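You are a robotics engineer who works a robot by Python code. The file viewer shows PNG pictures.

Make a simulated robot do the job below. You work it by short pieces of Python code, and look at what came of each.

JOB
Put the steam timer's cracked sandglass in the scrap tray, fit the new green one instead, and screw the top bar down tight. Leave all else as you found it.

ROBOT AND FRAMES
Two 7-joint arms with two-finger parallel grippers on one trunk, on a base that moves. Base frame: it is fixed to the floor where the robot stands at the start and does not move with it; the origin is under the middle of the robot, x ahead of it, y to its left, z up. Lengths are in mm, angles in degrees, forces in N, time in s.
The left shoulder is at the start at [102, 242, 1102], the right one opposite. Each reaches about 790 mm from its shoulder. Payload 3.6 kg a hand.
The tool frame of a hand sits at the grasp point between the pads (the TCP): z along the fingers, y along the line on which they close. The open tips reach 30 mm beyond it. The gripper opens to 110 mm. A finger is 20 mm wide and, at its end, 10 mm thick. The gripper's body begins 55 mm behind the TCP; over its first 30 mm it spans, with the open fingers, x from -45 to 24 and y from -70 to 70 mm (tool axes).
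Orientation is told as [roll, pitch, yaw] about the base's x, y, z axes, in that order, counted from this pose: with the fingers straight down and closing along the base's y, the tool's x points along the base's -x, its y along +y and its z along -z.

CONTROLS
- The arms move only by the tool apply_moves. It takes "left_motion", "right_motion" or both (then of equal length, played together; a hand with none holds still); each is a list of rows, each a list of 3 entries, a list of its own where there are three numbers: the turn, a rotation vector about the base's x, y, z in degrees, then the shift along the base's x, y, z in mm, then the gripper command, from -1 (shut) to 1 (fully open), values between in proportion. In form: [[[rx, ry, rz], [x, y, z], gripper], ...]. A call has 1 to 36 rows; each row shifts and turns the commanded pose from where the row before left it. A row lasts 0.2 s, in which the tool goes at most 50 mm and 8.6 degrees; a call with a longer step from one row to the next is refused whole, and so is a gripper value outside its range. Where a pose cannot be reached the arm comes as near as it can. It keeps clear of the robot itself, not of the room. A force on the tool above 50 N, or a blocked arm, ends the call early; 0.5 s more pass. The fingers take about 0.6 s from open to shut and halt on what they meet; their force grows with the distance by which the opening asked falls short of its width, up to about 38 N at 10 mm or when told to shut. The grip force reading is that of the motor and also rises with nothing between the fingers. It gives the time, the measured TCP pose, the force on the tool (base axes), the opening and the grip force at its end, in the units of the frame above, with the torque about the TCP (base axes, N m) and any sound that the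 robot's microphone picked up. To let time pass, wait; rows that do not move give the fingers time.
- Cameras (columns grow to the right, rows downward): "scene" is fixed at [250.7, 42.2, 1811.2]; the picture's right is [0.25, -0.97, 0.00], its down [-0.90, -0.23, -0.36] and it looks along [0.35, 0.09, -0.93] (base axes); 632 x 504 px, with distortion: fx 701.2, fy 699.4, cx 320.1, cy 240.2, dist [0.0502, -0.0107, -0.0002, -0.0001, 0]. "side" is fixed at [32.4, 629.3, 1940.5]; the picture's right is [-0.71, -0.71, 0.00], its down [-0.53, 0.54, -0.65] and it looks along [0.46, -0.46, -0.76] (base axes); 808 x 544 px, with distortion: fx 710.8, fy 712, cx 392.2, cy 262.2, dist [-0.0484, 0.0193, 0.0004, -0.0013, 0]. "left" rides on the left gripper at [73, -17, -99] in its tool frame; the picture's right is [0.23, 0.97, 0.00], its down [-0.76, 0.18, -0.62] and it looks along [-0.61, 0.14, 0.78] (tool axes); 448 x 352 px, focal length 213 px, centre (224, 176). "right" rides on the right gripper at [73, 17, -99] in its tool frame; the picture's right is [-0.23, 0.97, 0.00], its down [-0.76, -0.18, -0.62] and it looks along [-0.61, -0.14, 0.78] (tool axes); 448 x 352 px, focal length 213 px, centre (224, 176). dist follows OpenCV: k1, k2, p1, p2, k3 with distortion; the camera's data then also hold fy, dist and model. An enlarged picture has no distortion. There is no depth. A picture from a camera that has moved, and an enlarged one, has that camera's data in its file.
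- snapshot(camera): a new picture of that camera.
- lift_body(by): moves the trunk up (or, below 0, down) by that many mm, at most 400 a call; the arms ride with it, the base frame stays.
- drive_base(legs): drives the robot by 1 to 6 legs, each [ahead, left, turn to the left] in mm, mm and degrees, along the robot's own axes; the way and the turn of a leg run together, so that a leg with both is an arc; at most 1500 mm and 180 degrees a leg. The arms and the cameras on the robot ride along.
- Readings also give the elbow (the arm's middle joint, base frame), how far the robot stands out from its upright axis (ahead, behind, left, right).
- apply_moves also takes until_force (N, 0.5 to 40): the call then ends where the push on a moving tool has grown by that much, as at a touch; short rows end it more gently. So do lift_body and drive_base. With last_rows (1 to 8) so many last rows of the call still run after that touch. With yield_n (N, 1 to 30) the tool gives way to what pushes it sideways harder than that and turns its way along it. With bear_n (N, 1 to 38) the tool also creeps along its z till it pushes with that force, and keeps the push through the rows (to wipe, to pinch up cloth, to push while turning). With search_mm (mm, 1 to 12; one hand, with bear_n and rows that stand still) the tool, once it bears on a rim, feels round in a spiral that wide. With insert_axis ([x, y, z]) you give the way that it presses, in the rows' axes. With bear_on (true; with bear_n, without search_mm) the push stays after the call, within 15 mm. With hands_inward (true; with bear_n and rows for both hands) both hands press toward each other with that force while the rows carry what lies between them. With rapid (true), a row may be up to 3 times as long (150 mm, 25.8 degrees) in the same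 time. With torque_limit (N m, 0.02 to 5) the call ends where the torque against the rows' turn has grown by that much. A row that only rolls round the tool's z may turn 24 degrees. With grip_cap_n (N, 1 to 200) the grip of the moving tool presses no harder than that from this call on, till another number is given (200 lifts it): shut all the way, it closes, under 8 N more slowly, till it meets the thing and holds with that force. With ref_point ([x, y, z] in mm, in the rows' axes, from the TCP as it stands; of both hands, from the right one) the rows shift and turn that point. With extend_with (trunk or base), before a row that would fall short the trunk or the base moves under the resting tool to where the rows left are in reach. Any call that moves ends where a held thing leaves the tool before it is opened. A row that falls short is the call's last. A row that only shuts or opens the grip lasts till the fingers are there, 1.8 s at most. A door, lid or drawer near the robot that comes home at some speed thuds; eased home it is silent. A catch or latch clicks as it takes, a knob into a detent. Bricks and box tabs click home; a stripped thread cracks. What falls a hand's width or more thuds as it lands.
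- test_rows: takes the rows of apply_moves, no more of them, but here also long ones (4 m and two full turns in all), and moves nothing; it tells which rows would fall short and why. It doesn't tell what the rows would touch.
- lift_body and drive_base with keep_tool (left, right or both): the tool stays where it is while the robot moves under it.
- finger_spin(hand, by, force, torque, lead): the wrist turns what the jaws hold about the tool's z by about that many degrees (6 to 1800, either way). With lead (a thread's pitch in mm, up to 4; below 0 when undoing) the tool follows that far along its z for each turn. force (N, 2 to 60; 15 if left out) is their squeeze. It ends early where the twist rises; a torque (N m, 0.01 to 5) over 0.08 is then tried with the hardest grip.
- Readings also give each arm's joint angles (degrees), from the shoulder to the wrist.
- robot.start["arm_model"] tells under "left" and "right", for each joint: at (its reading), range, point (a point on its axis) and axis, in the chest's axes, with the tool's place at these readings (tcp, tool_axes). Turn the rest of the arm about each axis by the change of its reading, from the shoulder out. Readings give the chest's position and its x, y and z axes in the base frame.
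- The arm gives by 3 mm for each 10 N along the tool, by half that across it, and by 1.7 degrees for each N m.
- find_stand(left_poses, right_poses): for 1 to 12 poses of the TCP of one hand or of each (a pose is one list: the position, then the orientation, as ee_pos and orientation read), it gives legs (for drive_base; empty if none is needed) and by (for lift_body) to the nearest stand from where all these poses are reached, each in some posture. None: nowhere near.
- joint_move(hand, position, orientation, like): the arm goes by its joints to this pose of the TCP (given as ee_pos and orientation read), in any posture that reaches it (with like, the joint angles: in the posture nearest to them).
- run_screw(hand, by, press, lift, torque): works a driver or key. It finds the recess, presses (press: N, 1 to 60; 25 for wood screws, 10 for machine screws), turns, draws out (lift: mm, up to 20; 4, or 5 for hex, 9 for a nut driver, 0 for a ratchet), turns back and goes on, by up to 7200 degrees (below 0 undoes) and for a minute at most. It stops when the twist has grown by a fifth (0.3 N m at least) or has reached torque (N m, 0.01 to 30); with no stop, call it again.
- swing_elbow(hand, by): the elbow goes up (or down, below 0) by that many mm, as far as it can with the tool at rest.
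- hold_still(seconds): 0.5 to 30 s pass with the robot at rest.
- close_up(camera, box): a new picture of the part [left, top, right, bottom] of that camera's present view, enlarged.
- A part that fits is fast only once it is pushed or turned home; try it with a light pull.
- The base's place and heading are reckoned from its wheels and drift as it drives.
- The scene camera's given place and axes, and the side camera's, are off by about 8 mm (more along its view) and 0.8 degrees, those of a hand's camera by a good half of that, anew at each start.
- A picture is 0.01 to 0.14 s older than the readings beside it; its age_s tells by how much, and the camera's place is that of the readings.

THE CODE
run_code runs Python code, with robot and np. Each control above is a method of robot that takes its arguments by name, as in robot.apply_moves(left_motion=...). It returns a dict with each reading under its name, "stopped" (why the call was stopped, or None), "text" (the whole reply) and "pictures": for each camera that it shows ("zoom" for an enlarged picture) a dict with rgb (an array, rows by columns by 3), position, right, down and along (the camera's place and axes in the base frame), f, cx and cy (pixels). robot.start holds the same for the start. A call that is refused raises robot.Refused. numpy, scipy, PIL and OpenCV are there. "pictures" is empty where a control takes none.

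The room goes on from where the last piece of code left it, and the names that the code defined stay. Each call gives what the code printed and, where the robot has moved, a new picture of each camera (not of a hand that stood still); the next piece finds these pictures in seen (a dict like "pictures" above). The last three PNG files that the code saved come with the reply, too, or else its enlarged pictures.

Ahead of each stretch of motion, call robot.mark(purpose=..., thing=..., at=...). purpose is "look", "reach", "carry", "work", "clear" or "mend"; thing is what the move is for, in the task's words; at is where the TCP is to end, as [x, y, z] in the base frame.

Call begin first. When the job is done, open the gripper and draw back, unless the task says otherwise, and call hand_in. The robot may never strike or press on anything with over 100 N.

Request:
begin()

```text
The code runs in /workdir/runs/start0.
clock: 0.0
left_ee_pos: [494.8, 180.1, 1087.1]
left_orientation: [-0.1, 0.2, 0.0]
left_contact_force: [-0.1, 0.6, -0.4]
left_torque: [0.0, -0.02, -0.02]
left_opening: 109.9
left_grasp_force: 0.0
left_joint angles: [130.8, 38.7, -94.6, 99.0, 155.9, -123.0, 103.9]
left_elbow: [333.8, 414.0, 1221.1]
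right_ee_pos: [410.3, -237.3, 1108.5]
right_orientation: [0.0, 0.0, 0.0]
right_contact_force: [0.5, -1.1, 0.0]
right_torque: [-0.02, 0.01, 0.0]
right_opening: 110.2
right_grasp_force: 0.1
right_joint angles: [135.0, 54.4, -88.8, 116.3, -109.9, 133.2, -163.0]
right_elbow: [277.4, -478.8, 1210.7]
trunk travel left (down, up): [-219.0, 544.0]
robot x, y, heading: [-1.8, -5.0, 0.1]
stands out: [550.0, 270.0, 481.0, 542.0]
chest position: [82.8, -0.9, 1105.6]
chest axes: [[0.9733, 0.0, -0.2297], [0.0, 1.0, 0.0], [0.2297, 0.0, 0.9733]]
at 0 s; pictures: scene, right, left, side
```

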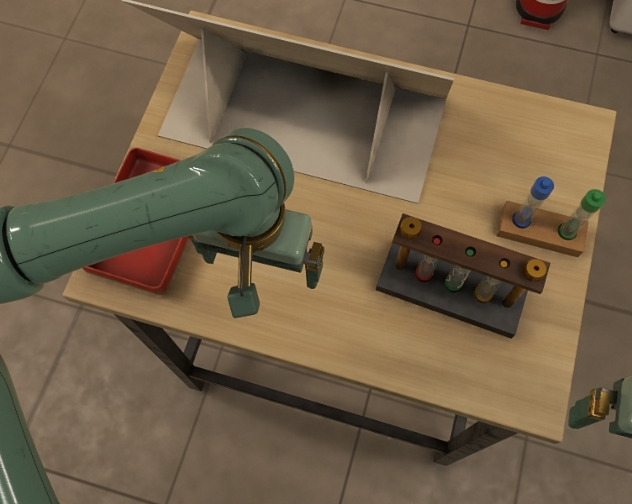

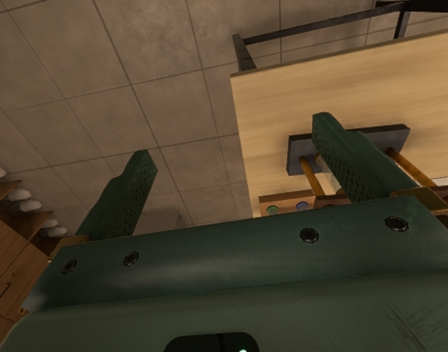

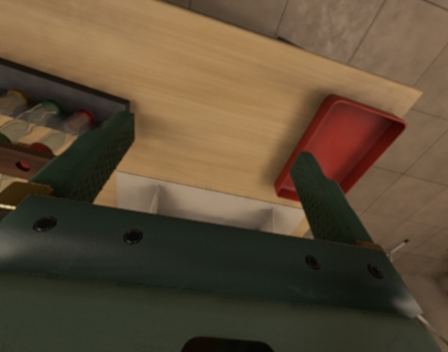

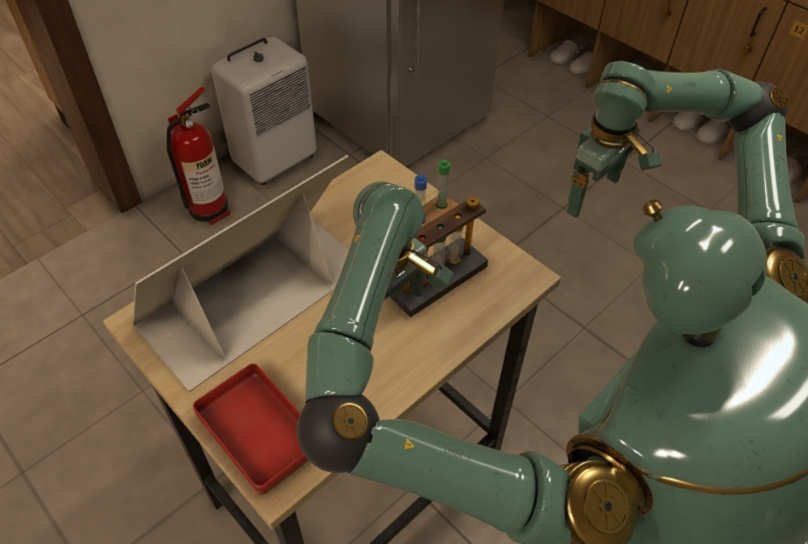

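```python
from PIL import Image
import cv2
print(robot.start.keys())
for k,v in robot.start['pictures'].items():
    print(k,{a:b for a,b in v.items() if a!='rgb'})
z1=robot.close_up(camera='scene',box=[365,180,565,345])
z2=robot.close_up(camera='scene',box=[485,160,620,270])
z3=robot.close_up(camera='side',box=[370,145,520,325])
print(z1['text'])
print({a:b for a,b in z1['pictures']['zoom'].items() if a!='rgb'}, z1['pictures']['zoom']['rgb'].shape)
print(robot.start['arm_model'])
```

```text
dict_keys(['stopped', 'text', 'clock', 'left_ee_pos', 'left_orientation', 'left_contact_force', 'left_torque', 'left_opening', 'left_grasp_force', 'left_joint angles', 'left_elbow', 'right_ee_pos', 'right_orientation', 'right_contact_force', 'right_torque', 'right_opening', 'right_grasp_force', 'right_joint angles', 'right_elbow', 'trunk travel left (down, up)', 'robot x, y, heading', 'stands out', 'chest position', 'chest axes', 'pictures', 'arm_model'])
scene {'position': array([ 250.7,   42.2, 1811.2]), 'right': array([ 0.2453, -0.9694,  0.    ]), 'down': array([-0.904 , -0.2288, -0.3611]), 'along': array([ 0.3501,  0.0886, -0.9325]), 'f': 701.2, 'cx': 320.1, 'cy': 240.2, 'fy': 699.4, 'dist': array([ 0.0502, -0.0107, -0.0002, -0.0001,  0.    ]), 'model': 'radial', 'age_s': 0.076}
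right {'position': array([ 337.7, -221. , 1209.6]), 'right': array([2.261e-01, 9.741e-01, 1.000e-04]), 'down': array([ 0.7628, -0.1771,  0.622 ]), 'along': array([ 0.606 , -0.1406, -0.783 ]), 'f': 213.1, 'cx': 224.0, 'cy': 176.0, 'age_s': 0.049}
left {'position': array([ 420.7,  162.9, 1185.5]), 'right': array([-2.276e-01,  9.738e-01,  4.000e-04]), 'down': array([0.7623, 0.1779, 0.6223]), 'along': array([ 0.6059,  0.1419, -0.7828]), 'f': 213.1, 'cx': 224.0, 'cy': 176.0, 'age_s': 0.037}
side {'position': array([  32.4,  629.3, 1940.5]), 'right': array([-0.7087, -0.7056,  0.    ]), 'down': array([-0.5338,  0.5361, -0.6539]), 'along': array([ 0.4614, -0.4634, -0.7566]), 'f': 710.8, 'cx': 392.2, 'cy': 262.2, 'fy': 712.0, 'dist': array([-0.0484,  0.0193,  0.0004, -0.0013,  0.    ]), 'model': 'radial', 'age_s': 0.088}
3.05 times; it has an f, cx and cy of its own
{'position': array([ 250.7,   42.2, 1811.2]), 'right': array([ 0.2453, -0.9694,  0.    ]), 'down': array([-0.904 , -0.2288, -0.3611]), 'along': array([ 0.3501,  0.0886, -0.9325]), 'f': 2140.4, 'cx': -124.2, 'cy': 184.0, 'age_s': 0.076} (504, 632, 3)
{'left': {'at': [130.76, 38.75, -94.62, 99.02, 155.91, -122.97, 103.94], 'range': [[-66.0, 170.0], [-23.0, 147.0], [-147.0, 147.0], [2.0, 144.0], [-164.0, 164.0], [-164.0, 164.0], [-172.0, 172.0]], 'point': [[19.3, 173.7, 0.1], [19.3, 241.7, 0.1], [74.5, 300.3, 47.8], [218.8, 414.4, 169.2], [277.5, 349.0, 209.7], [360.9, 179.5, 261.1], [373.5, 179.5, 207.5]], 'axis': [[0.0, -1.0, 0.0], [-0.6534, 0.0, 0.757], [-0.5904, -0.6259, -0.5095], [0.613, 0.0628, -0.7875], [-0.4259, 0.8659, -0.2624], [-0.9328, 0.208, 0.2942], [-0.2292, -0.0001, 0.9734]], 'slides': [False, False, False, False, False, False, False], 'tcp': [404.4, 179.5, 76.1], 'tool_axes': [[-0.9734, -0.0007, -0.2292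], [-0.0007, 1.0, -0.0001], [0.2292, 0.0001, -0.9734]]}, 'right': {'at': [135.03, 54.35, -88.84, 116.25, -109.86, 133.23, -163.05], 'range': [[-66.0, 170.0], [-23.0, 147.0], [-147.0, 147.0], [2.0, 144.0], [-164.0, 164.0], [-164.0, 164.0], [-172.0, 172.0]], 'point': [[19.3, -173.6, 0.2], [19.3, -241.7, 0.2], [57.8, -317.7, 38.8], [164.0, -478.2, 146.1], [211.5, -410.7, 196.4], [274.1, -237.9, 264.2], [286.7, -237.9, 210.6]], 'axis': [[0.0, -1.0, 0.0], [0.7079, 0.0, -0.7063], [0.4116, -0.8126, 0.4126], [-0.7194, -0.0118, 0.6945], [0.3198, 0.882, 0.3461], [-0.1307, 0.8283, -0.5448], [0.2299, 0.0, -0.9732]], 'slides': [False, False, False, False, False, False, False], 'tcp': [317.8, -237.9, 79.2], 'tool_axes': [[-0.9732, 0.0, -0.2299], [0.0, 1.0, 0.0], [0.2299, 0.0, -0.9732]]}}
at 0 s; pictures: 002_zoom.png, 003_zoom.png, 004_zoom.png
```

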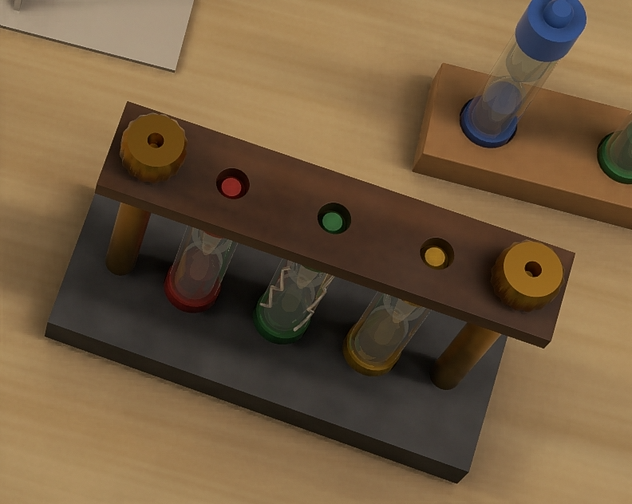

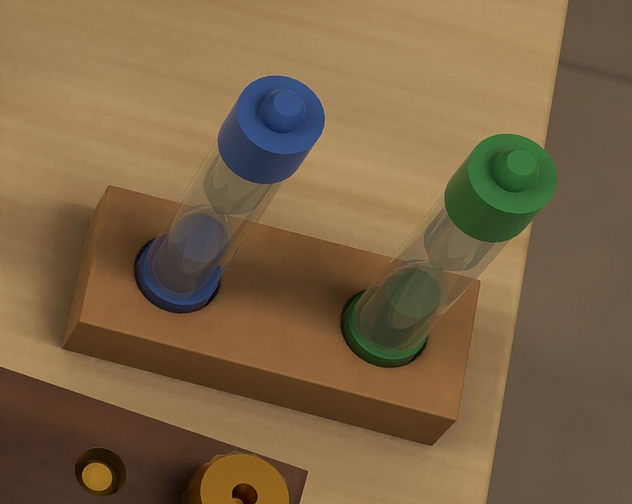

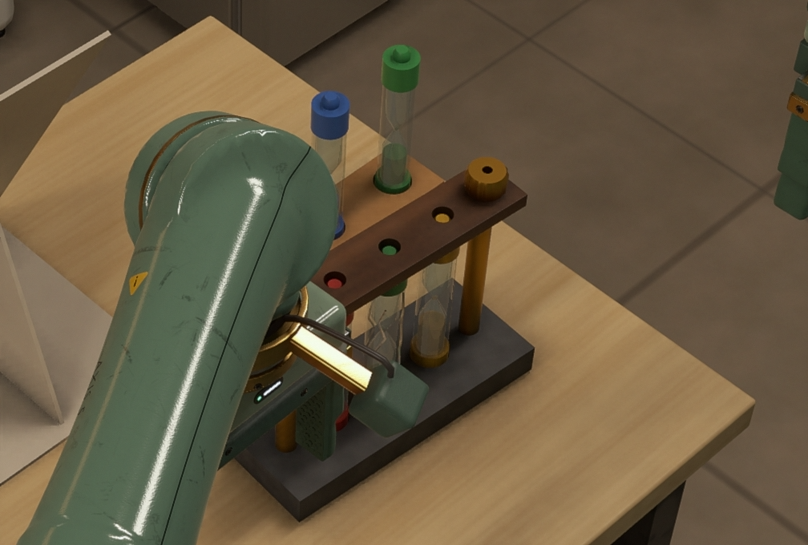

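```python
def zoom(cam,box,name=None):
    z=robot.close_up(camera=cam,box=box)['pictures']['zoom']
    if name: Image.fromarray(z['rgb']).save(name)
    return z
def ray(c,u,v):
    if 'dist' in c:
        K=np.array([[c['f'],0,c['cx']],[0,c['fy'],c['cy']],[0,0,1]])
        p=cv2.undistortPoints(np.array([[[u,v]]],float),K,np.array(c['dist']))[0,0]
    else:
        p=[(u-c['cx'])/c['f'],(v-c['cy'])/c.get('fy',c['f'])]
    d=p[0]*np.array(c['right'])+p[1]*np.array(c['down'])+np.array(c['along'])
    return np.array(c['position'],float),d/np.linalg.norm(d)
def tri(*rs):
    A=np.zeros((3,3));b=np.zeros(3)
    for o,d in rs:
        M=np.eye(3)-np.outer(d,d);A+=M;b+=M@o
    p=np.linalg.solve(A,b)
    return p,[float(np.linalg.norm((p-o)-((p-o)@d)*d)) for o,d in rs]
def atz(r,z):
    o,d=r;return o+d*(z-o[2])/d[2]
def proj(c,p):
    q=np.array(p,float)-c['position'];x=q@c['right']/(q@c['along']);y=q@c['down']/(q@c['along'])
    if 'dist' in c:
        k1,k2,p1,p2,k3=c['dist'];r2=x*x+y*y;k=1+k1*r2+k2*r2*r2
        x,y=x*k+2*p1*x*y+p2*(r2+2*x*x),y*k+p1*(r2+2*y*y)+2*p2*x*y
    return np.array([c['cx']+c['f']*x,c['cy']+c.get('fy',c['f'])*y])
np.set_printoptions(precision=1,suppress=True)
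A=z1['pictures']['zoom'];B=z2['pictures']['zoom'];C=z3['pictures']['zoom']
S0=robot.start['pictures']
for n,a,c in [('nutR',(A,533.5,268.5),(C,487,170)),('holeY',(A,436,253.5),(C,442.5,214.5)),('holeG',(A,334,219),(C,389.5,246.5)),('holeR',(A,232.5,184),(C,335,279)),('newG',(B,520,163),(C,401.5,50)),('blue',(B,287,104),(C,330,97)),('barFR',(A,551,339.5),(C,527,195)),('baseFR',(A,468.5,472),(C,533.5,348)),('baseFL',(A,47,324),(C,300,502)),('tableFR',(S0['scene'],563,437),(S0['side'],560,278)),('tableBR',(S0['scene'],616,112),(S0['side'],381,151)),('tableFL',(S0['scene'],63,294),(S0['side'],273,528)),('tableBL',(S0['scene'],191,12),(S0['side'],103,321))]:
    print(n,*tri(ray(*a),ray(*c)))
D=zoom('side',[440,185,505,250],'a.png')
E=zoom('scene',[505,245,565,315],'b.png')
F=zoom('scene',[385,208,455,290],'c.png')
```

```text
nutR [ 578.9 -136.  1031.6] [7.055322428349478, 7.0553224283495215]
holeY [ 582.6 -101.5 1015.5] [7.231088388554333, 7.231088388554075]
holeG [ 587.8  -60.2 1014.2] [7.4089983550268705, 7.408998355026875]
holeR [ 592.8  -18.3 1013.8] [7.45822708693493, 7.458227086935035]
newG [ 705.7 -202.3 1006.1] [8.129321574845198, 8.129321574845308]
blue [ 709.2 -138.1 1003.9] [8.156455786344177, 8.156455786343924]
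barFR [ 557.7 -150.2 1015.8] [6.726984606962223, 6.7269846069624775]
baseFR [ 537.3 -153.9  887.7] [7.736028674561858, 7.73602867456186]
baseFL [560.   40.8 883.3] [7.896987160613793, 7.896987160613733]
tableFR [ 423.2 -240.3  858.3] [4.65308815394973, 4.653088153949603]
tableBR [ 946.  -261.8  850.5] [10.035759576896877, 10.035759576896513]
tableFL [446.9 471.9 840.9] [2.5877279817201715, 2.5877279817201986]
tableBL [976.8 452.  840.4] [11.50347593054329, 11.503475930543436]
at 0 s; pictures: a.png, b.png, c.png
```

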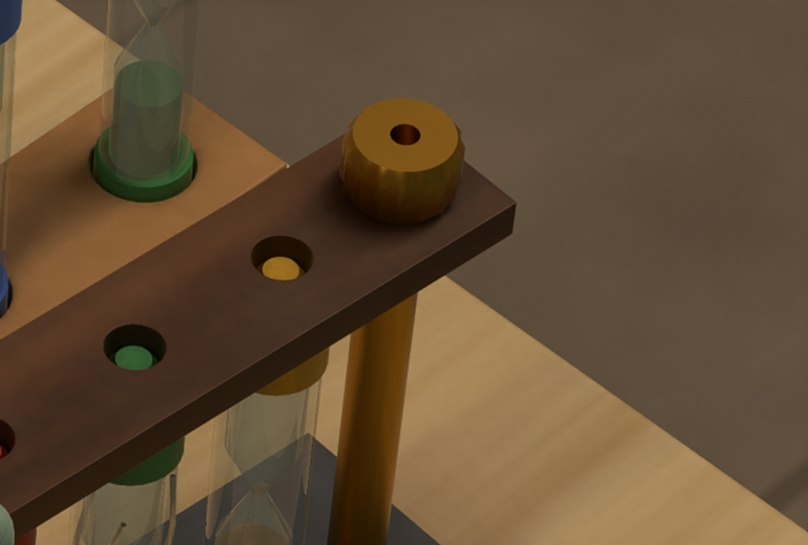

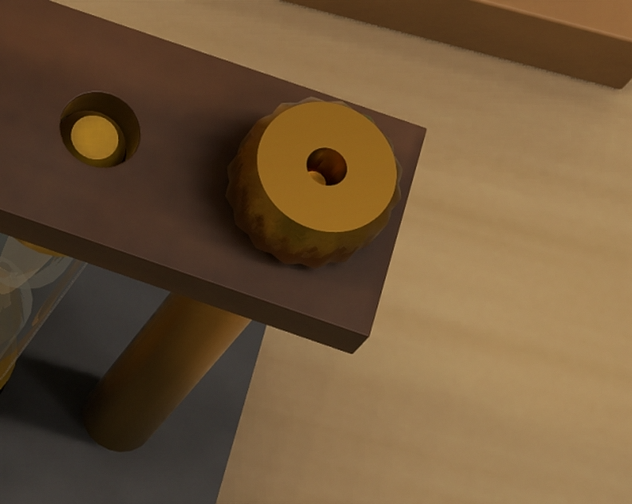

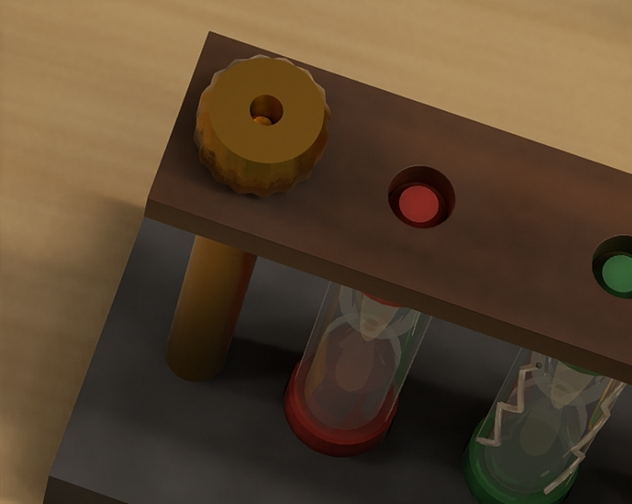

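```python
G1=zoom('scene',[560,370,632,440],'a.png')
G2=zoom('scene',[180,215,335,325],'b.png')
G3=zoom('side',[555,125,670,225],'c.png')
```

```text
at 0 s; pictures: a.png, b.png, c.png
```

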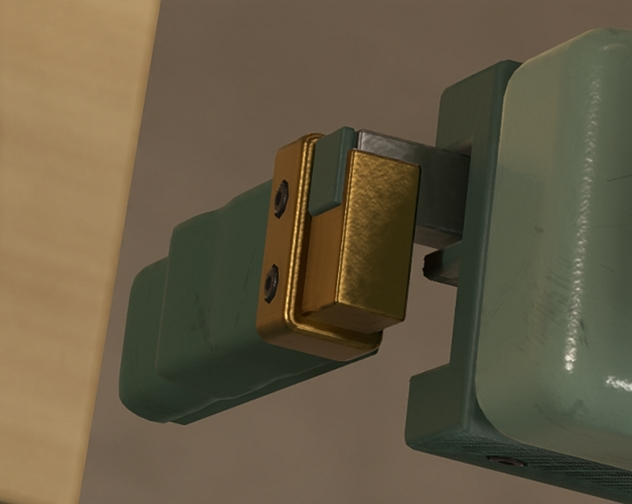

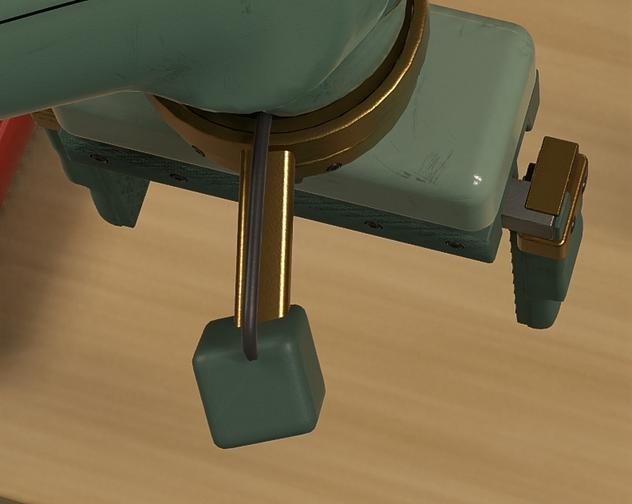

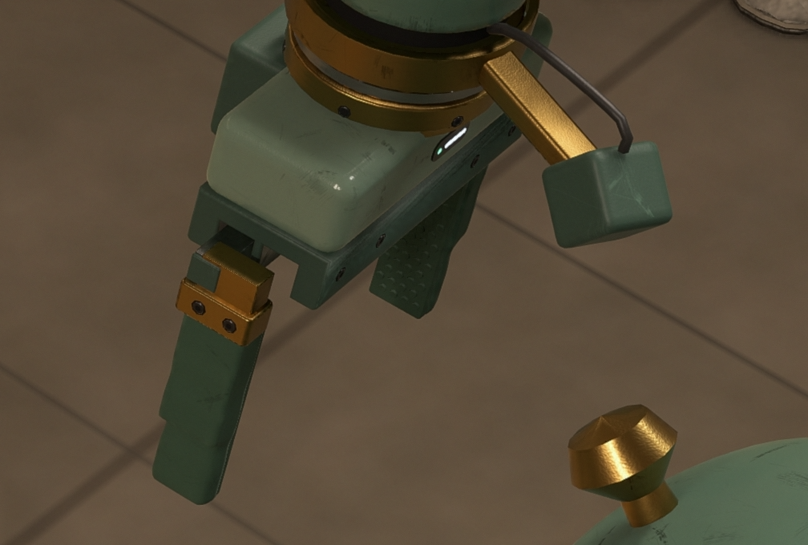

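```python
H1=zoom('right',[240,80,448,244],'a.png')
H2=zoom('left',[0,50,190,200],'b.png')
H3=zoom('right',[50,130,230,280],'c.png')
```

```text
at 0 s; pictures: a.png, b.png, c.png
```

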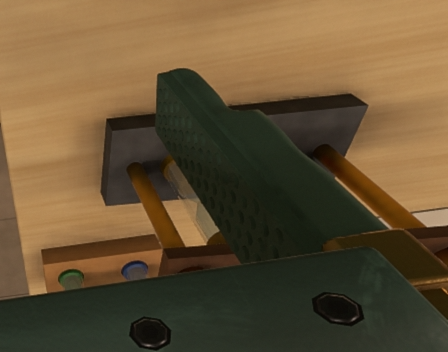

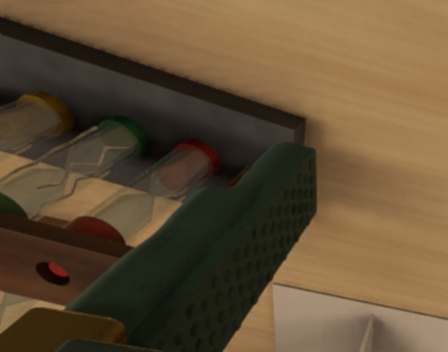

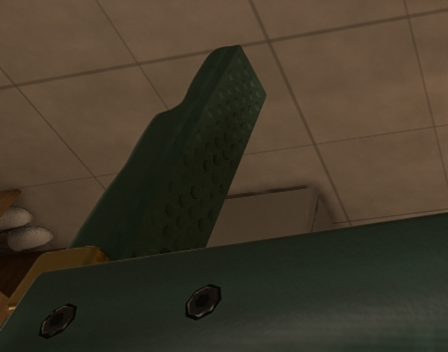

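```python
from scipy.spatial.transform import Rotation as Rot
R0=np.diag([-1.,1,-1])
def Rtool(o): return Rot.from_euler('xyz',o,degrees=True).as_matrix()@R0
def tp(r,h,p): return np.array(r[h+'_ee_pos'])+Rtool(r[h+'_orientation'])@np.array(p,float)
def overlay(c,pts,scale=1):
    im=cv2.resize(np.ascontiguousarray(c['rgb']),None,fx=scale,fy=scale,interpolation=cv2.INTER_CUBIC)
    im=np.clip(255*(im/255.)**0.7,0,255).astype(np.uint8)
    for p in pts:
        u=(proj(c,p)+0.5)*scale-0.5
        cv2.drawMarker(im,(int(round(u[0])),int(round(u[1]))),(255,0,255),cv2.MARKER_CROSS,7,1)
    return im
st=robot.start
def tips(r,h):
    w=r[h+'_opening']/2
    return [tp(r,h,[x,s*y,30]) for s in(1,-1) for y in (w,w+10) for x in (10,-10)]
T=tips(st,'left')+tips(st,'right')
for n,c in [('G1',G1),('G2',G2),('G3',G3),('H1',H1),('H2',H2),('H3',H3)]:
    print(n,[(i,proj(c,p)) for i,p in enumerate(T) if 0<proj(c,p)[0]<c['rgb'].shape[1] and 0<proj(c,p)[1]<c['rgb'].shape[0]])
Image.fromarray(np.hstack([overlay(G1,T),overlay(G2,T)])).save('a.png')
Image.fromarray(overlay(G3,T)).save('b.png')
Image.fromarray(np.hstack([overlay(S0['left'],T,2),overlay(S0['right'],T,2)])).save('c.png')
```

```text
G1 [(8, array([141.6, 348.9])), (9, array([158.6, 209.6])), (10, array([ 70.8, 331.1])), (11, array([ 88.4, 192.2]))]
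G2 [(0, array([108.6, 189.8])), (1, array([130. , 125.3])), (2, array([ 74.5, 181.6])), (3, array([ 96.2, 117.3])), (4, array([488.1, 281.2])), (5, array([506.5, 215.2])), (6, array([523.2, 289.7])), (7, array([541.2, 223.5]))]
G3 [(8, array([204.6, 528.9])), (9, array([152. , 496.7])), (11, array([133.1, 512.8])), (12, array([402.2, 356.6])), (13, array([350.3, 327. ])), (14, array([419.4, 341.7])), (15, array([367.5, 312.3]))]
H1 [(8, array([143. ,  68.4])), (9, array([142.6, 127.1])), (10, array([178.2,  60.9])), (11, array([174.8, 120.8]))]
H2 [(4, array([333.5, 154.6])), (5, array([333.9, 218.4])), (6, array([294.6, 146.4])), (7, array([298.3, 211.5]))]
H3 [(12, array([237.1,  37.7])), (13, array([264.7,  89.8])), (14, array([206.8,  44.2])), (15, array([236.4,  95.3]))]
at 0 s; pictures: a.png, b.png, c.png
```

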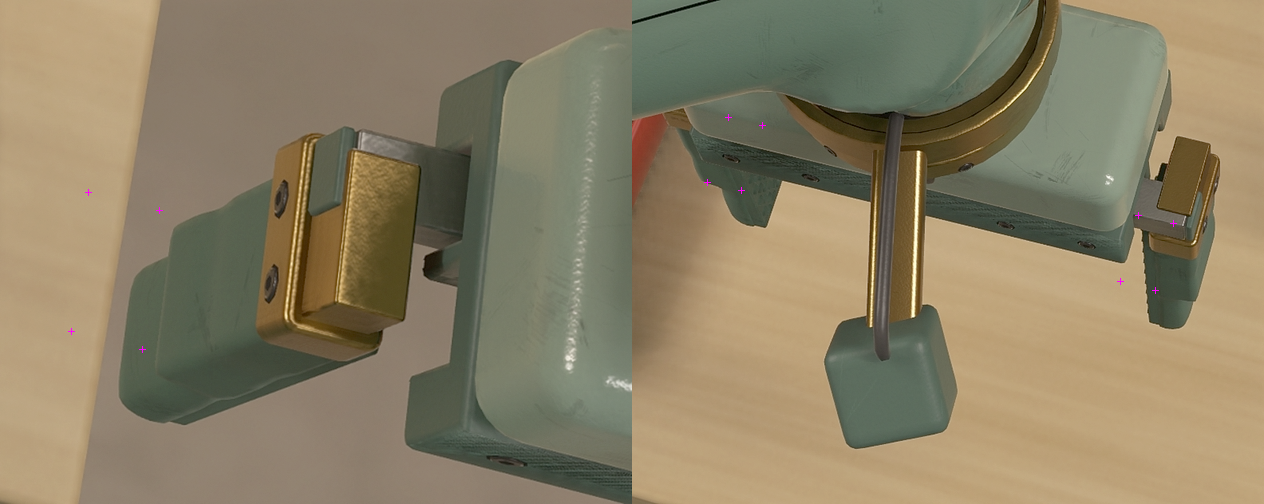

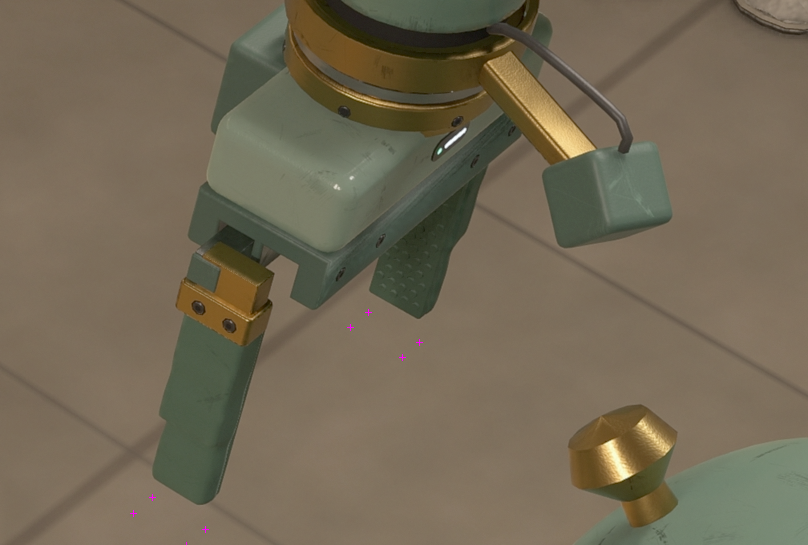

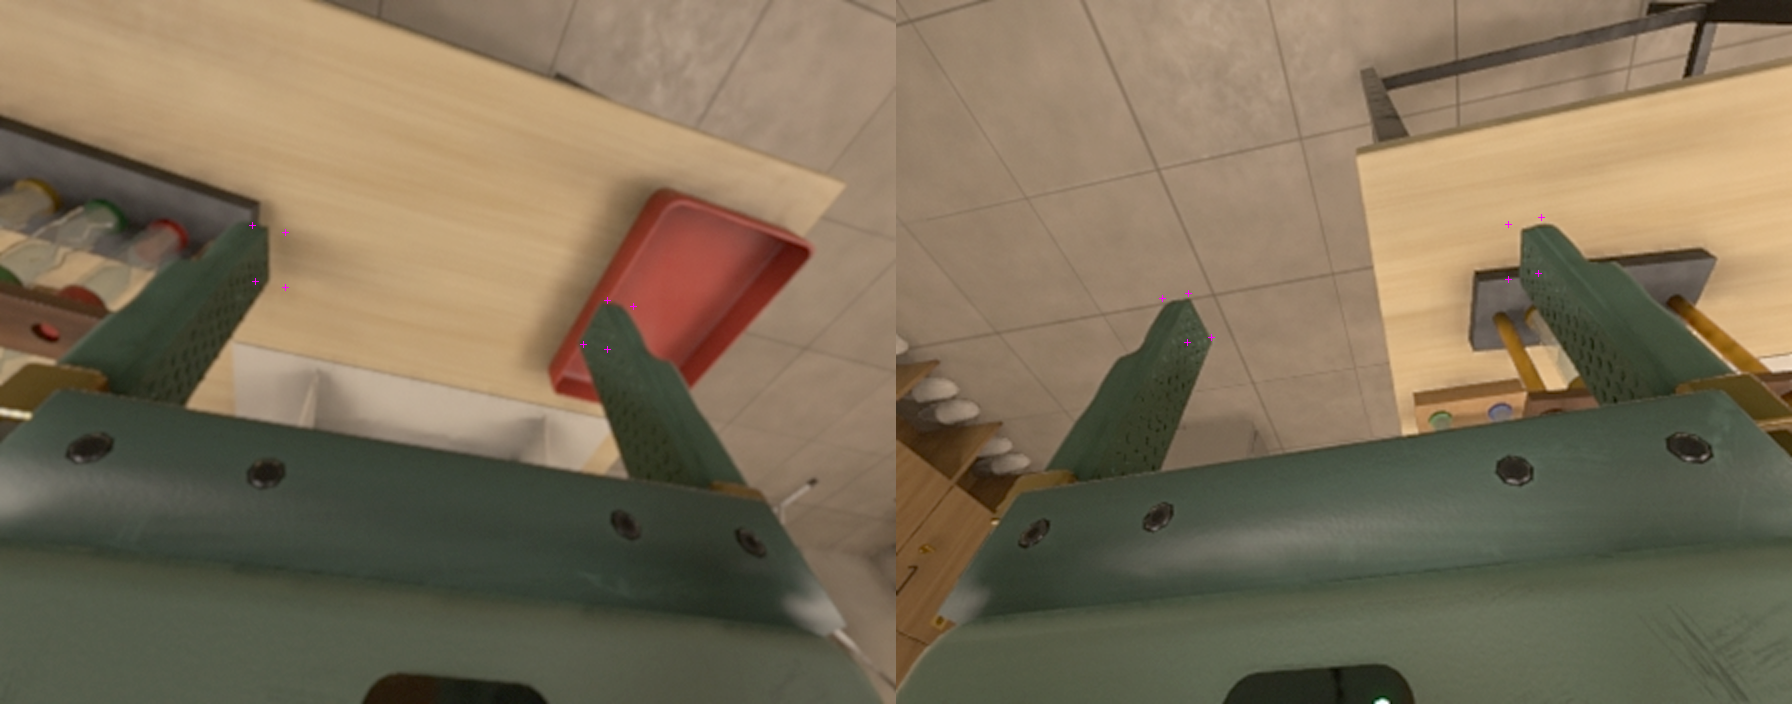

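```python
def bright(im,g=0.7): return np.clip(255*(im/255.)**g,0,255).astype(np.uint8)
def crop(c,x0,y0,w,h):
    d=dict(c);d['rgb']=c['rgb'][y0:y0+h,x0:x0+w];d['cx']=c['cx']-x0;d['cy']=c['cy']-y0;return d
SZ={'scene':(632,504),'side':(808,544),'left':(448,352),'right':(448,352)}
def zat(cam,u,v,k=6):
    W,H=SZ[cam];w,h=W/k,H/k
    l=min(max(u-w/2,0),W-w);t=min(max(v-h/2,0),H-h)
    z=zoom(cam,[int(round(l)),int(round(t)),int(round(l+w)),int(round(t+h))]);z['cam']=cam;return z
class Mont:
    def __init__(s,items,name,cols=4,n=300,k=6,base=None):
        s.n=n;s.cols=cols;s.t=[]
        rows=(len(items)+cols-1)//cols
        im=np.zeros((rows*n,cols*n,3),np.uint8)
        for i,(cam,u,v) in enumerate(items):
            z=zat(cam,u,v,k)
            b=dict(S0[cam]);b.update({q:z[q] for q in('position','right','down','along')})
            o,d=ray(b,u,v);p=proj(z,o+500*d)
            H,W=z['rgb'].shape[:2]
            x0=int(min(max(p[0]-n/2,0),W-n));y0=int(min(max(p[1]-n/2,0),H-n))
            c=crop(z,x0,y0,n,n);s.t.append(c)
            im[i//cols*n:i//cols*n+n,i%cols*n:i%cols*n+n]=bright(c['rgb'])
        s.im=im;Image.fromarray(im).save(name)
    def __call__(s,u,v):
        i=int(v//s.n)*s.cols+int(u//s.n);return s.t[i],u%s.n,v%s.n
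for z in (A,B,E,F,G1,G2): z['cam']='scene'
for z in (C,D,G3): z['cam']='side'
H1['cam']=H3['cam']='right';H2['cam']='left'
for k in S0: S0[k]['cam']=k
M1=Mont([('scene',563,437),('scene',616,112),('scene',63,294),('scene',191,12),('side',560,278),('side',381,151),('side',273,528),('side',103,321),('right',231,76),('left',422,93),('left',116,171),('scene',420,201)],'a.png')
M2=Mont([('left',45,224),('left',133,236),('left',313,262),('left',375,271),('left',300,162),('left',130,126),('right',292,140),('right',405,128),('right',290,173),('scene',378,288),('scene',515,333),('side',487,262)],'b.png')
M3=Mont([('side',411,313),('side',414,290),('side',188,390),('scene',160,136),('side',385,295),('scene',404,214),('scene',549,263),('right',260,197),('left',22,165),('scene',498,232),('scene',584,250),('scene',588,222)],'c.png')
```

```text
at 0 s; pictures: a.png, b.png, c.png
```

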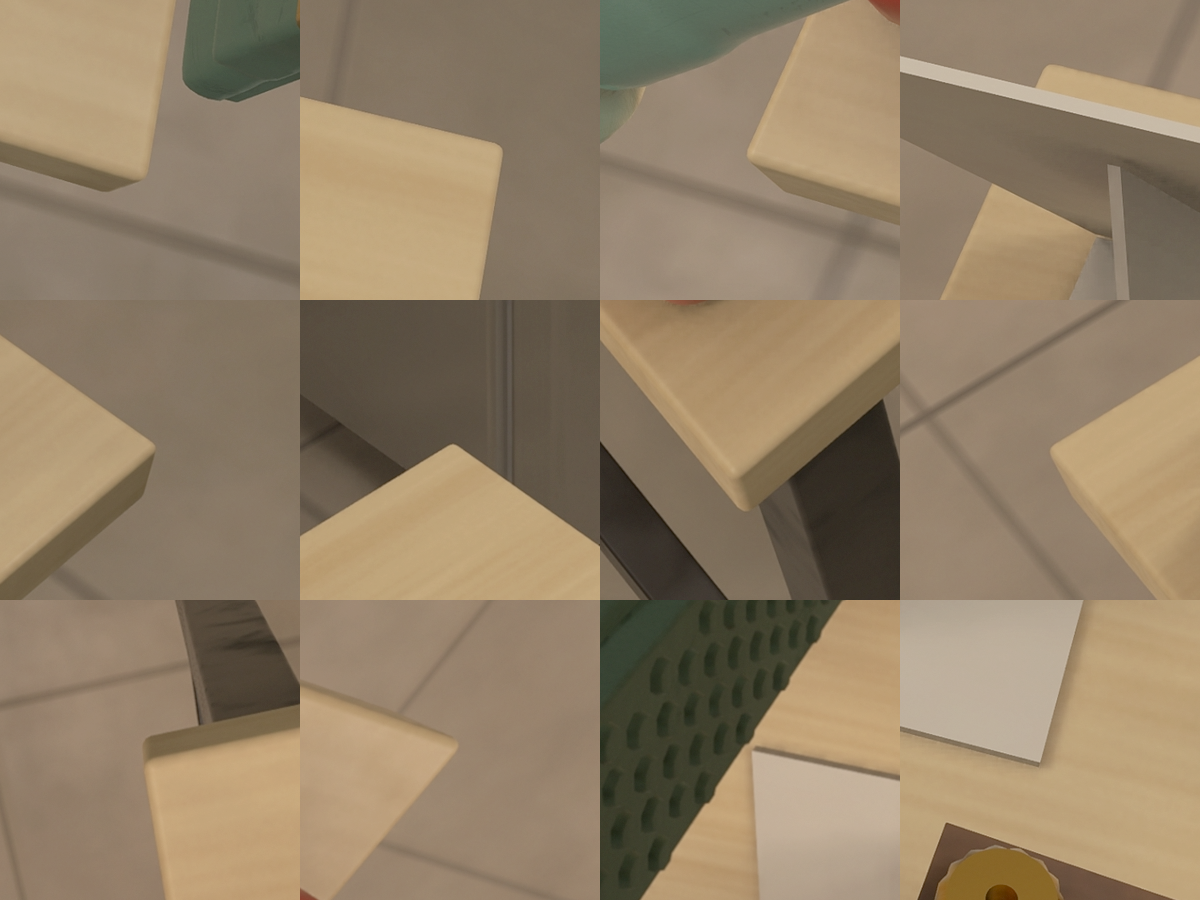

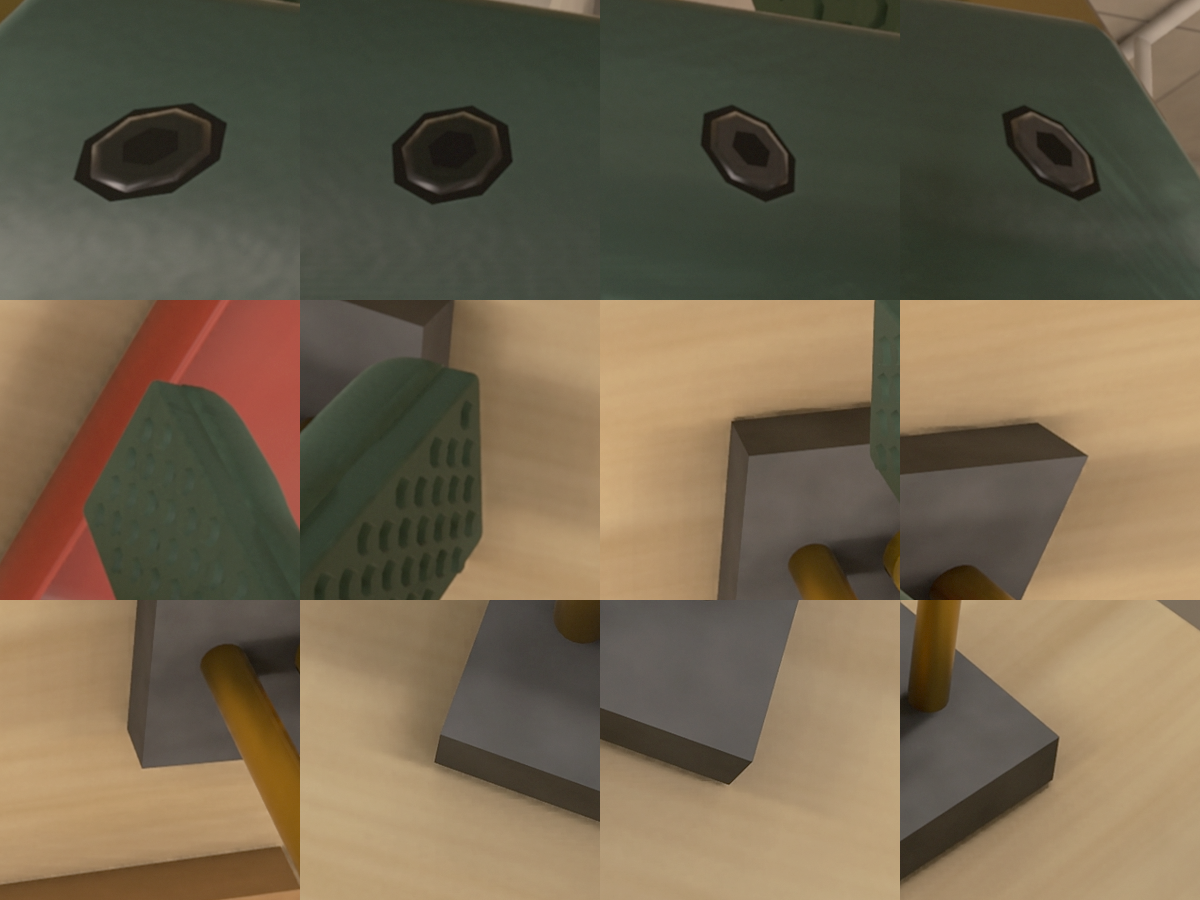

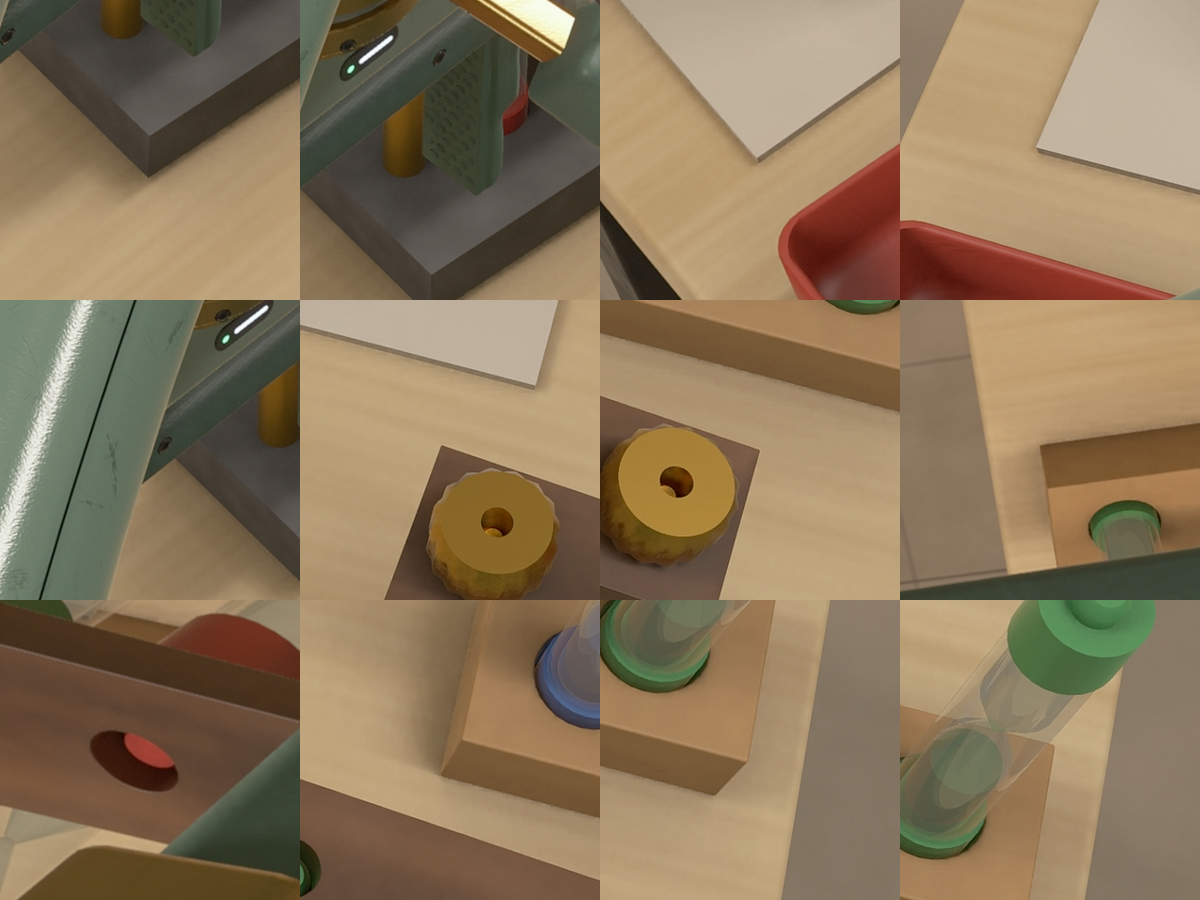

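```python
from scipy.optimize import least_squares
PR={}  # name:(init,sigma)
def par(n,v,s=1e3): PR[n]=(v,s)
for c in('scene','side'):
    for i in range(3): par(f'{c}t{i}',0,[6,6,12][i]);par(f'{c}r{i}',0,0.6)
for c in('left','right'):
    for i in range(3): par(f'{c}t{i}',0,[3,3,5][i]);par(f'{c}r{i}',0,0.35)
for n,v in dict(zt=850,tx=588,ty=-60,tyaw=-7,bl=98,bw=40,bh=16,rl=95,rw=18,rz=1010,rt=10,hp=42,npi=76,nh=16,sx=20,sy1=30,sy2=55,sz=-62,gy=20,gx=6,gz=-45).items(): par(n,v)
par('di',0,1);par('tw',10,1);par('tz',30,1.)
OB=[]
def fix(c,P):
    n=c['cam'];M=np.array([c['right'],c['down'],c['along']],float).T
    U,_,Vt=np.linalg.svd(M);M=U@Vt
    d=dict(c);d['position']=np.array(c['position'])+M@np.array([P[f'{n}t{i}'] for i in range(3)])
    M=M@Rot.from_rotvec([P[f'{n}r{i}'] for i in range(3)],degrees=True).as_matrix()
    d['right'],d['down'],d['along']=M.T;return d
def ob(o,f,s=1.5,n=''): OB.append((o[0],o[1],o[2],f,s,n))
def TM(P,x,y,z):
    a=np.radians(P['tyaw']);return np.array([P['tx']+x*np.cos(a)-y*np.sin(a),P['ty']+x*np.sin(a)+y*np.cos(a),z])
def free(n,p,z=None):
    if n+'x' not in PR:
        par(n+'x',p[0]);par(n+'y',p[1])
        if z is None: par(n+'z',p[2])
    return (lambda P:np.array([P[n+'x'],P[n+'y'],P[n+'z'] if z is None else z(P)]))
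def screw(r,h,i): # i=-2,-1,1,2
    return lambda P:tp(r,h,[P['sx'],np.sign(i)*P['sy%d'%abs(i)],P['sz']])
def tip(r,h,sy,sx): return lambda P:tp(r,h,[sx*P['tw'],sy*(r[h+'_opening']/2+P['di']),P['tz']])
def gold(r,h,sy,sx): return lambda P:tp(r,h,[sx*P['gx'],sy*(r[h+'_opening']/2+P['gy']),P['gz']])
ob((G1,281,198),gold(st,'right',1,-1),2,'g');ob((G1,271.5,283.5),gold(st,'right',1,1),2,'g');ob((G1,507,461),screw(st,'right',2),2,'s')
for p,i in [((99,158),2),((178,177),1),((373,224),-1),((454,244),-2)]: ob((G2,*p),screw(st,'left',i),1.5,'s')
ob((G2,134,227),tip(st,'left',1,1),2.5,'t');ob((G2,518,323),tip(st,'left',-1,1),2.5,'t')
ob((G3,198,307),gold(st,'right',1,-1),1.5,'g');ob((G3,229,325),gold(st,'right',1,1),1.5,'g')
for p,i in [((341,273),2),((381,240),1),((475,161),-1),((512,131),-2)]: ob((G3,*p),screw(st,'right',i),1.5,'s')
ob((G3,370,290),tip(st,'right',-1,-1),2,'t');ob((G3,420,319),tip(st,'right',-1,1),2,'t')
ob((H1,150,333),screw(st,'right',1),1,'s');ob((H1,337,309),screw(st,'right',2),1,'s');ob((H3,57,320),screw(st,'right',-2),1,'s');ob((H3,203,301),screw(st,'right',-1),1,'s')
ob((H1,157,73),tip(st,'right',1,1),2,'t');ob((H1,156,129),tip(st,'right',1,-1),2,'t');ob((H3,241,45),tip(st,'right',-1,1),2,'t');ob((H3,266,95),tip(st,'right',-1,-1),2,'t')
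for p,i in [((151,150),-2),((452,153),-1),((749,152),1),((1052,151),2)]: ob(M2(*p),screw(st,'left',i),2.5,'s')
ob(M2(153,379),tip(st,'left',1,1),4,'t');ob(M2(84,514),tip(st,'left',1,-1),4,'t');ob(M2(479,374),tip(st,'left',-1,1),4,'t');ob(M2(482,533),tip(st,'left',-1,-1),4,'t')
ob(M3(439,58),screw(st,'left',-1),2,'s');ob(M3(165,445),screw(st,'left',1),2,'s');ob(M3(423,153),tip(st,'left',-1,-1),2.5,'t');ob(M3(477,196),tip(st,'left',-1,1),2.5,'t')
zt=lambda P:P['zt']-0.8
for n,p0,ps in [('TFR',(423,-240),[(146,178),(154,448),(148,763)]),('TBR',(946,-262),[(501,147),(453,445)]),('TFL',(447,472),[(749,155),(735,476),(458,744)]),('TBL',(977,452),[(1046,66),(1052,451)])]:
    for p in ps: ob(M1(*p),free(n,p0,zt),3,n)
zw=lambda P:P['zt']+P['wh'];par('wh',3,2)
for o in (M1(753,750),M1(1040,762)): ob(o,free('WR',(720,40),zw),1.5,'WR')
for o in (M3(757,157),M3(1037,148)): ob(o,free('WL',(720,400),zw),1.5,'WL')
def bs(sx,sy,top): return lambda P:TM(P,sx*P['bw'],sy*P['bl'],P['zt']+top*P['bh'])
for o,a in [(M2(749,456),(-1,-1,1)),(M2(732,422),(-1,-1,0)),(M2(1087,456),(-1,1,1)),(M2(1038,423),(-1,1,0)),(M2(142,768),(1,-1,1)),(M2(128,724),(1,-1,0)),(M2(441,735),(-1,1,1)),(M2(435,763),(-1,1,0)),(M2(752,761),(-1,-1,1)),(M2(728,784),(-1,-1,0)),(M2(1058,738),(-1,-1,1)),(M2(1053,779),(-1,-1,0)),(M2(423,326),(-1,1,1)),(M3(149,135),(-1,1,1)),(M3(148,177),(-1,1,0)),((D,310,434),(1,-1,1))]: ob(o,bs(*a),1.5,'base%s'%(a,))
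par('bdx',0,0.5);par('bdy',0,0.5)
def br(sx,sy,top): return lambda P:TM(P,sx*P['rw']+P['bdx'],sy*P['rl']+P['bdy'],P['rz']-(1-top)*P['rt'])
def ho(i): return lambda P:TM(P,P['bdx'],i*P['hp']+P['bdy'],P['rz'])
def nu(i): return lambda P:TM(P,0,i*P['npi'],P['rz']+P['nh'])
for o,a in [((D,516,203),(-1,-1,1)),((D,513,232),(-1,-1,0)),((E,426,128),(1,-1,1)),((E,370,336),(-1,-1,1)),((E,353,353),(-1,-1,0)),((F,210,31),(1,1,1)),((F,148,198),(-1,1,1)),((F,144,217),(-1,1,0))]: ob(o,br(*a),1.5,'bar%s'%(a,))
for o,i in [((D,282,258),-1),((D,135,347),0),((C,335,279),1),((E,100,129),-1),((F,421.5,196.5),1),((A,334,219),0),(M3(134,761),1)]: ob(o,ho(i),1.5,'hole%d'%i)
for o,i in [((D,405,134),-1),((E,327,167),-1),((F,266.5,109.5),1)]: ob(o,nu(i),1.5,'nut%d'%i)
for o in((B,520,163),(C,401.5,50)): ob(o,free('NG',(705,-202,1006)),1.5,'NG')
for o in((B,287,104),(C,330,97)): ob(o,free('NB',(705,-138,1006)),1.5,'NB')
for o in(M3(1040,446),M3(714,795)): ob(o,free('HFR',(680,-230),lambda P:P['zt']),2,'HFRb')
par('hh',25)
for o in(M3(1048,488),M3(747,762)): ob(o,free('HFR',(680,-230),lambda P:P['zt']+P['hh']),2,'HFRt')
P={n:v[0] for n,v in PR.items()}
def solve(show=2.0):
    global P,SD
    N=list(PR);x0=np.array([P.get(n,PR[n][0]) for n in N],float);m=np.array([PR[n][0] for n in N]);s=np.array([PR[n][1] for n in N])
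    def res(x):
        Q=dict(zip(N,x));r=[];cache={}
        for c,u,v,f,sg,n in OB:
            if id(c) not in cache: cache[id(c)]=fix(c,Q)
            r+=list((proj(cache[id(c)],f(Q))-[u,v])/sg)
        return np.r_[r,(x-m)/s]
    o=least_squares(res,x0,loss='soft_l1',f_scale=1.5,x_scale='jac',max_nfev=30)
    P=dict(zip(N,o.x));SD=dict(zip(N,np.sqrt(np.diag(np.linalg.inv(o.jac.T@o.jac)))))
    r=o.fun[:2*len(OB)].reshape(-1,2);print('rms',np.sqrt((r**2).mean()))
    for q,b in zip(r,OB):
        if np.abs(q).max()>show: print('  ',b[0]['cam'],b[5],q*b[4])
solve()
print(', '.join(f'{n}={P[n]:.2f}±{SD[n]:.2f}' for n in P))
print(nu(1)(P),nu(-1)(P))
```

```text
rms 1.4096299741311058
   scene s [-11.8  -1.2]
   scene s [-8.2 -0.5]
   scene t [-10.3   0.6]
   side s [ 4.6 -5.7]
   side s [-8.9  0.7]
   side s [-15.5   6.9]
   side t [-7.9  5.7]
   side t [-7.4  4.4]
   side TFR [ 6.4 -3.1]
   right base(1, -1, 0) [-0.1  3.6]
   side base(-1, 1, 1) [0.4 3. ]
   scene nut1 [5.6 4. ]
scenet0=-3.44±1.13, scener0=0.29±0.11, scenet1=-6.42±1.56, scener1=-0.20±0.09, scenet2=2.75±1.75, scener2=0.07±0.05, sidet0=-3.64±2.44, sider0=-0.19±0.10, sidet1=5.97±2.25, sider1=0.08±0.12, sidet2=11.65±2.33, sider2=0.10±0.06, leftt0=4.51±0.18, leftr0=-0.07±0.12, leftt1=-0.48±0.99, leftr1=-0.51±0.09, leftt2=0.66±1.36, leftr2=-0.51±0.07, rightt0=-1.83±0.18, rightr0=-0.16±0.11, rightt1=-3.23±0.98, rightr1=-0.17±0.09, rightt2=1.22±1.37, rightr2=-0.04±0.07, zt=853.28±1.93, tx=593.91±0.74, ty=-55.24±0.43, tyaw=-6.45±0.07, bl=99.13±0.18, bw=39.42±0.21, bh=21.49±0.45, rl=94.05±0.21, rw=19.65±0.14, rz=1004.06±1.75, rt=9.73±0.46, hp=42.44±0.19, npi=76.87±0.40, nh=15.70±0.69, sx=23.40±0.33, sy1=25.85±0.18, sy2=47.17±0.31, sz=-63.71±1.58, gy=17.63±0.51, gx=5.50±0.17, gz=-49.29±1.67, di=2.05±0.36, tw=9.73±0.21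, tz=31.63±1.52, TFRx=423.43±0.76, TFRy=-233.10±0.72, TBRx=944.48±2.01, TBRy=-252.20±1.17, TFLx=450.23±0.80, TFLy=476.86±1.18, TBLx=969.38±1.94, TBLy=456.74±1.70, wh=1.47±1.07, WRx=714.20±1.23, WRy=15.60±0.64, WLx=728.56±1.19, WLy=430.32±1.22, bdx=0.04±0.30, bdy=0.62±0.24, NGx=712.25±1.73, NGy=-197.88±1.10, NGz=995.08±3.08, NBx=714.66±1.65, NBy=-132.47±0.88, NBz=995.03±2.96, HFRx=685.67±1.17, HFRy=-224.04±0.70, hh=22.58±0.94
[ 602.5   21.1 1019.8] [ 585.3 -131.6 1019.8]
at 0 s; pictures: none, as the robot has not moved
```

```python
for c,u,v,f,sg,n in OB[:38]:
    print(c['cam'],n,(u,v),proj(fix(c,P),f(P))-[u,v])
for h in('left','right'):
    c=S0[h];Rt=Rtool(st[h+'_orientation']);print(h,Rt.T@(c['position']-np.array(st[h+'_ee_pos'])), np.round(Rt.T@c['along'],4).tolist())
```

```text
scene g (281, 198) [ 1.3 -0.6]
scene g (271.5, 283.5) [ 1.2 -0.7]
scene s (507, 461) [1.6 2.1]
scene s (99, 158) [-11.8  -1.2]
scene s (178, 177) [-8.2 -0.5]
scene s (373, 224) [-0.9  0.8]
scene s (454, 244) [2.3 0.9]
scene t (134, 227) [-10.3   0.6]
scene t (518, 323) [ 0.  -0.5]
side g (198, 307) [-2.2  0.5]
side g (229, 325) [-2.1  0.6]
side s (341, 273) [-1.7  3. ]
side s (381, 240) [-0.4  0.9]
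side s (475, 161) [ 2.7 -2.6]
side s (512, 131) [ 4.6 -5.7]
side t (370, 290) [-0.6  0.8]
side t (420, 319) [0.4 0.7]
right s (150, 333) [-1.3 -0.2]
right s (337, 309) [-0.2 -1. ]
right s (57, 320) [0.8 0.6]
right s (203, 301) [-0.3  0.5]
right t (157, 73) [1.1 0.8]
right t (156, 129) [0.5 1.7]
right t (241, 45) [-1.9  0.6]
right t (266, 95) [-0.1  0.6]
left s (151, 150) [1.  1.2]
left s (152, 153) [-1.8  0.3]
left s (149, 152) [-2.1 -1.1]
left s (152, 151) [ 1.1 -0.3]
left t (153, 79) [5.4 1. ]
left t (84, 214) [ 4.5 -5.2]
left t (179, 74) [0.7 5.1]
left t (182, 233) [2.4 6.2]
side s (139, 58) [-8.9  0.7]
side s (165, 145) [-15.5   6.9]
side t (123, 153) [-7.9  5.7]
side t (177, 196) [-7.4  4.4]
scene TFR (146, 178) [-1.  -0.8]
left [ 74.4 -17.4 -98.1] [-0.6086, 0.1433, 0.7804]
right [  72.6   16.3 -101.1] [-0.606, -0.1406, 0.783]
at 0 s; pictures: none, as the robot has not moved
```

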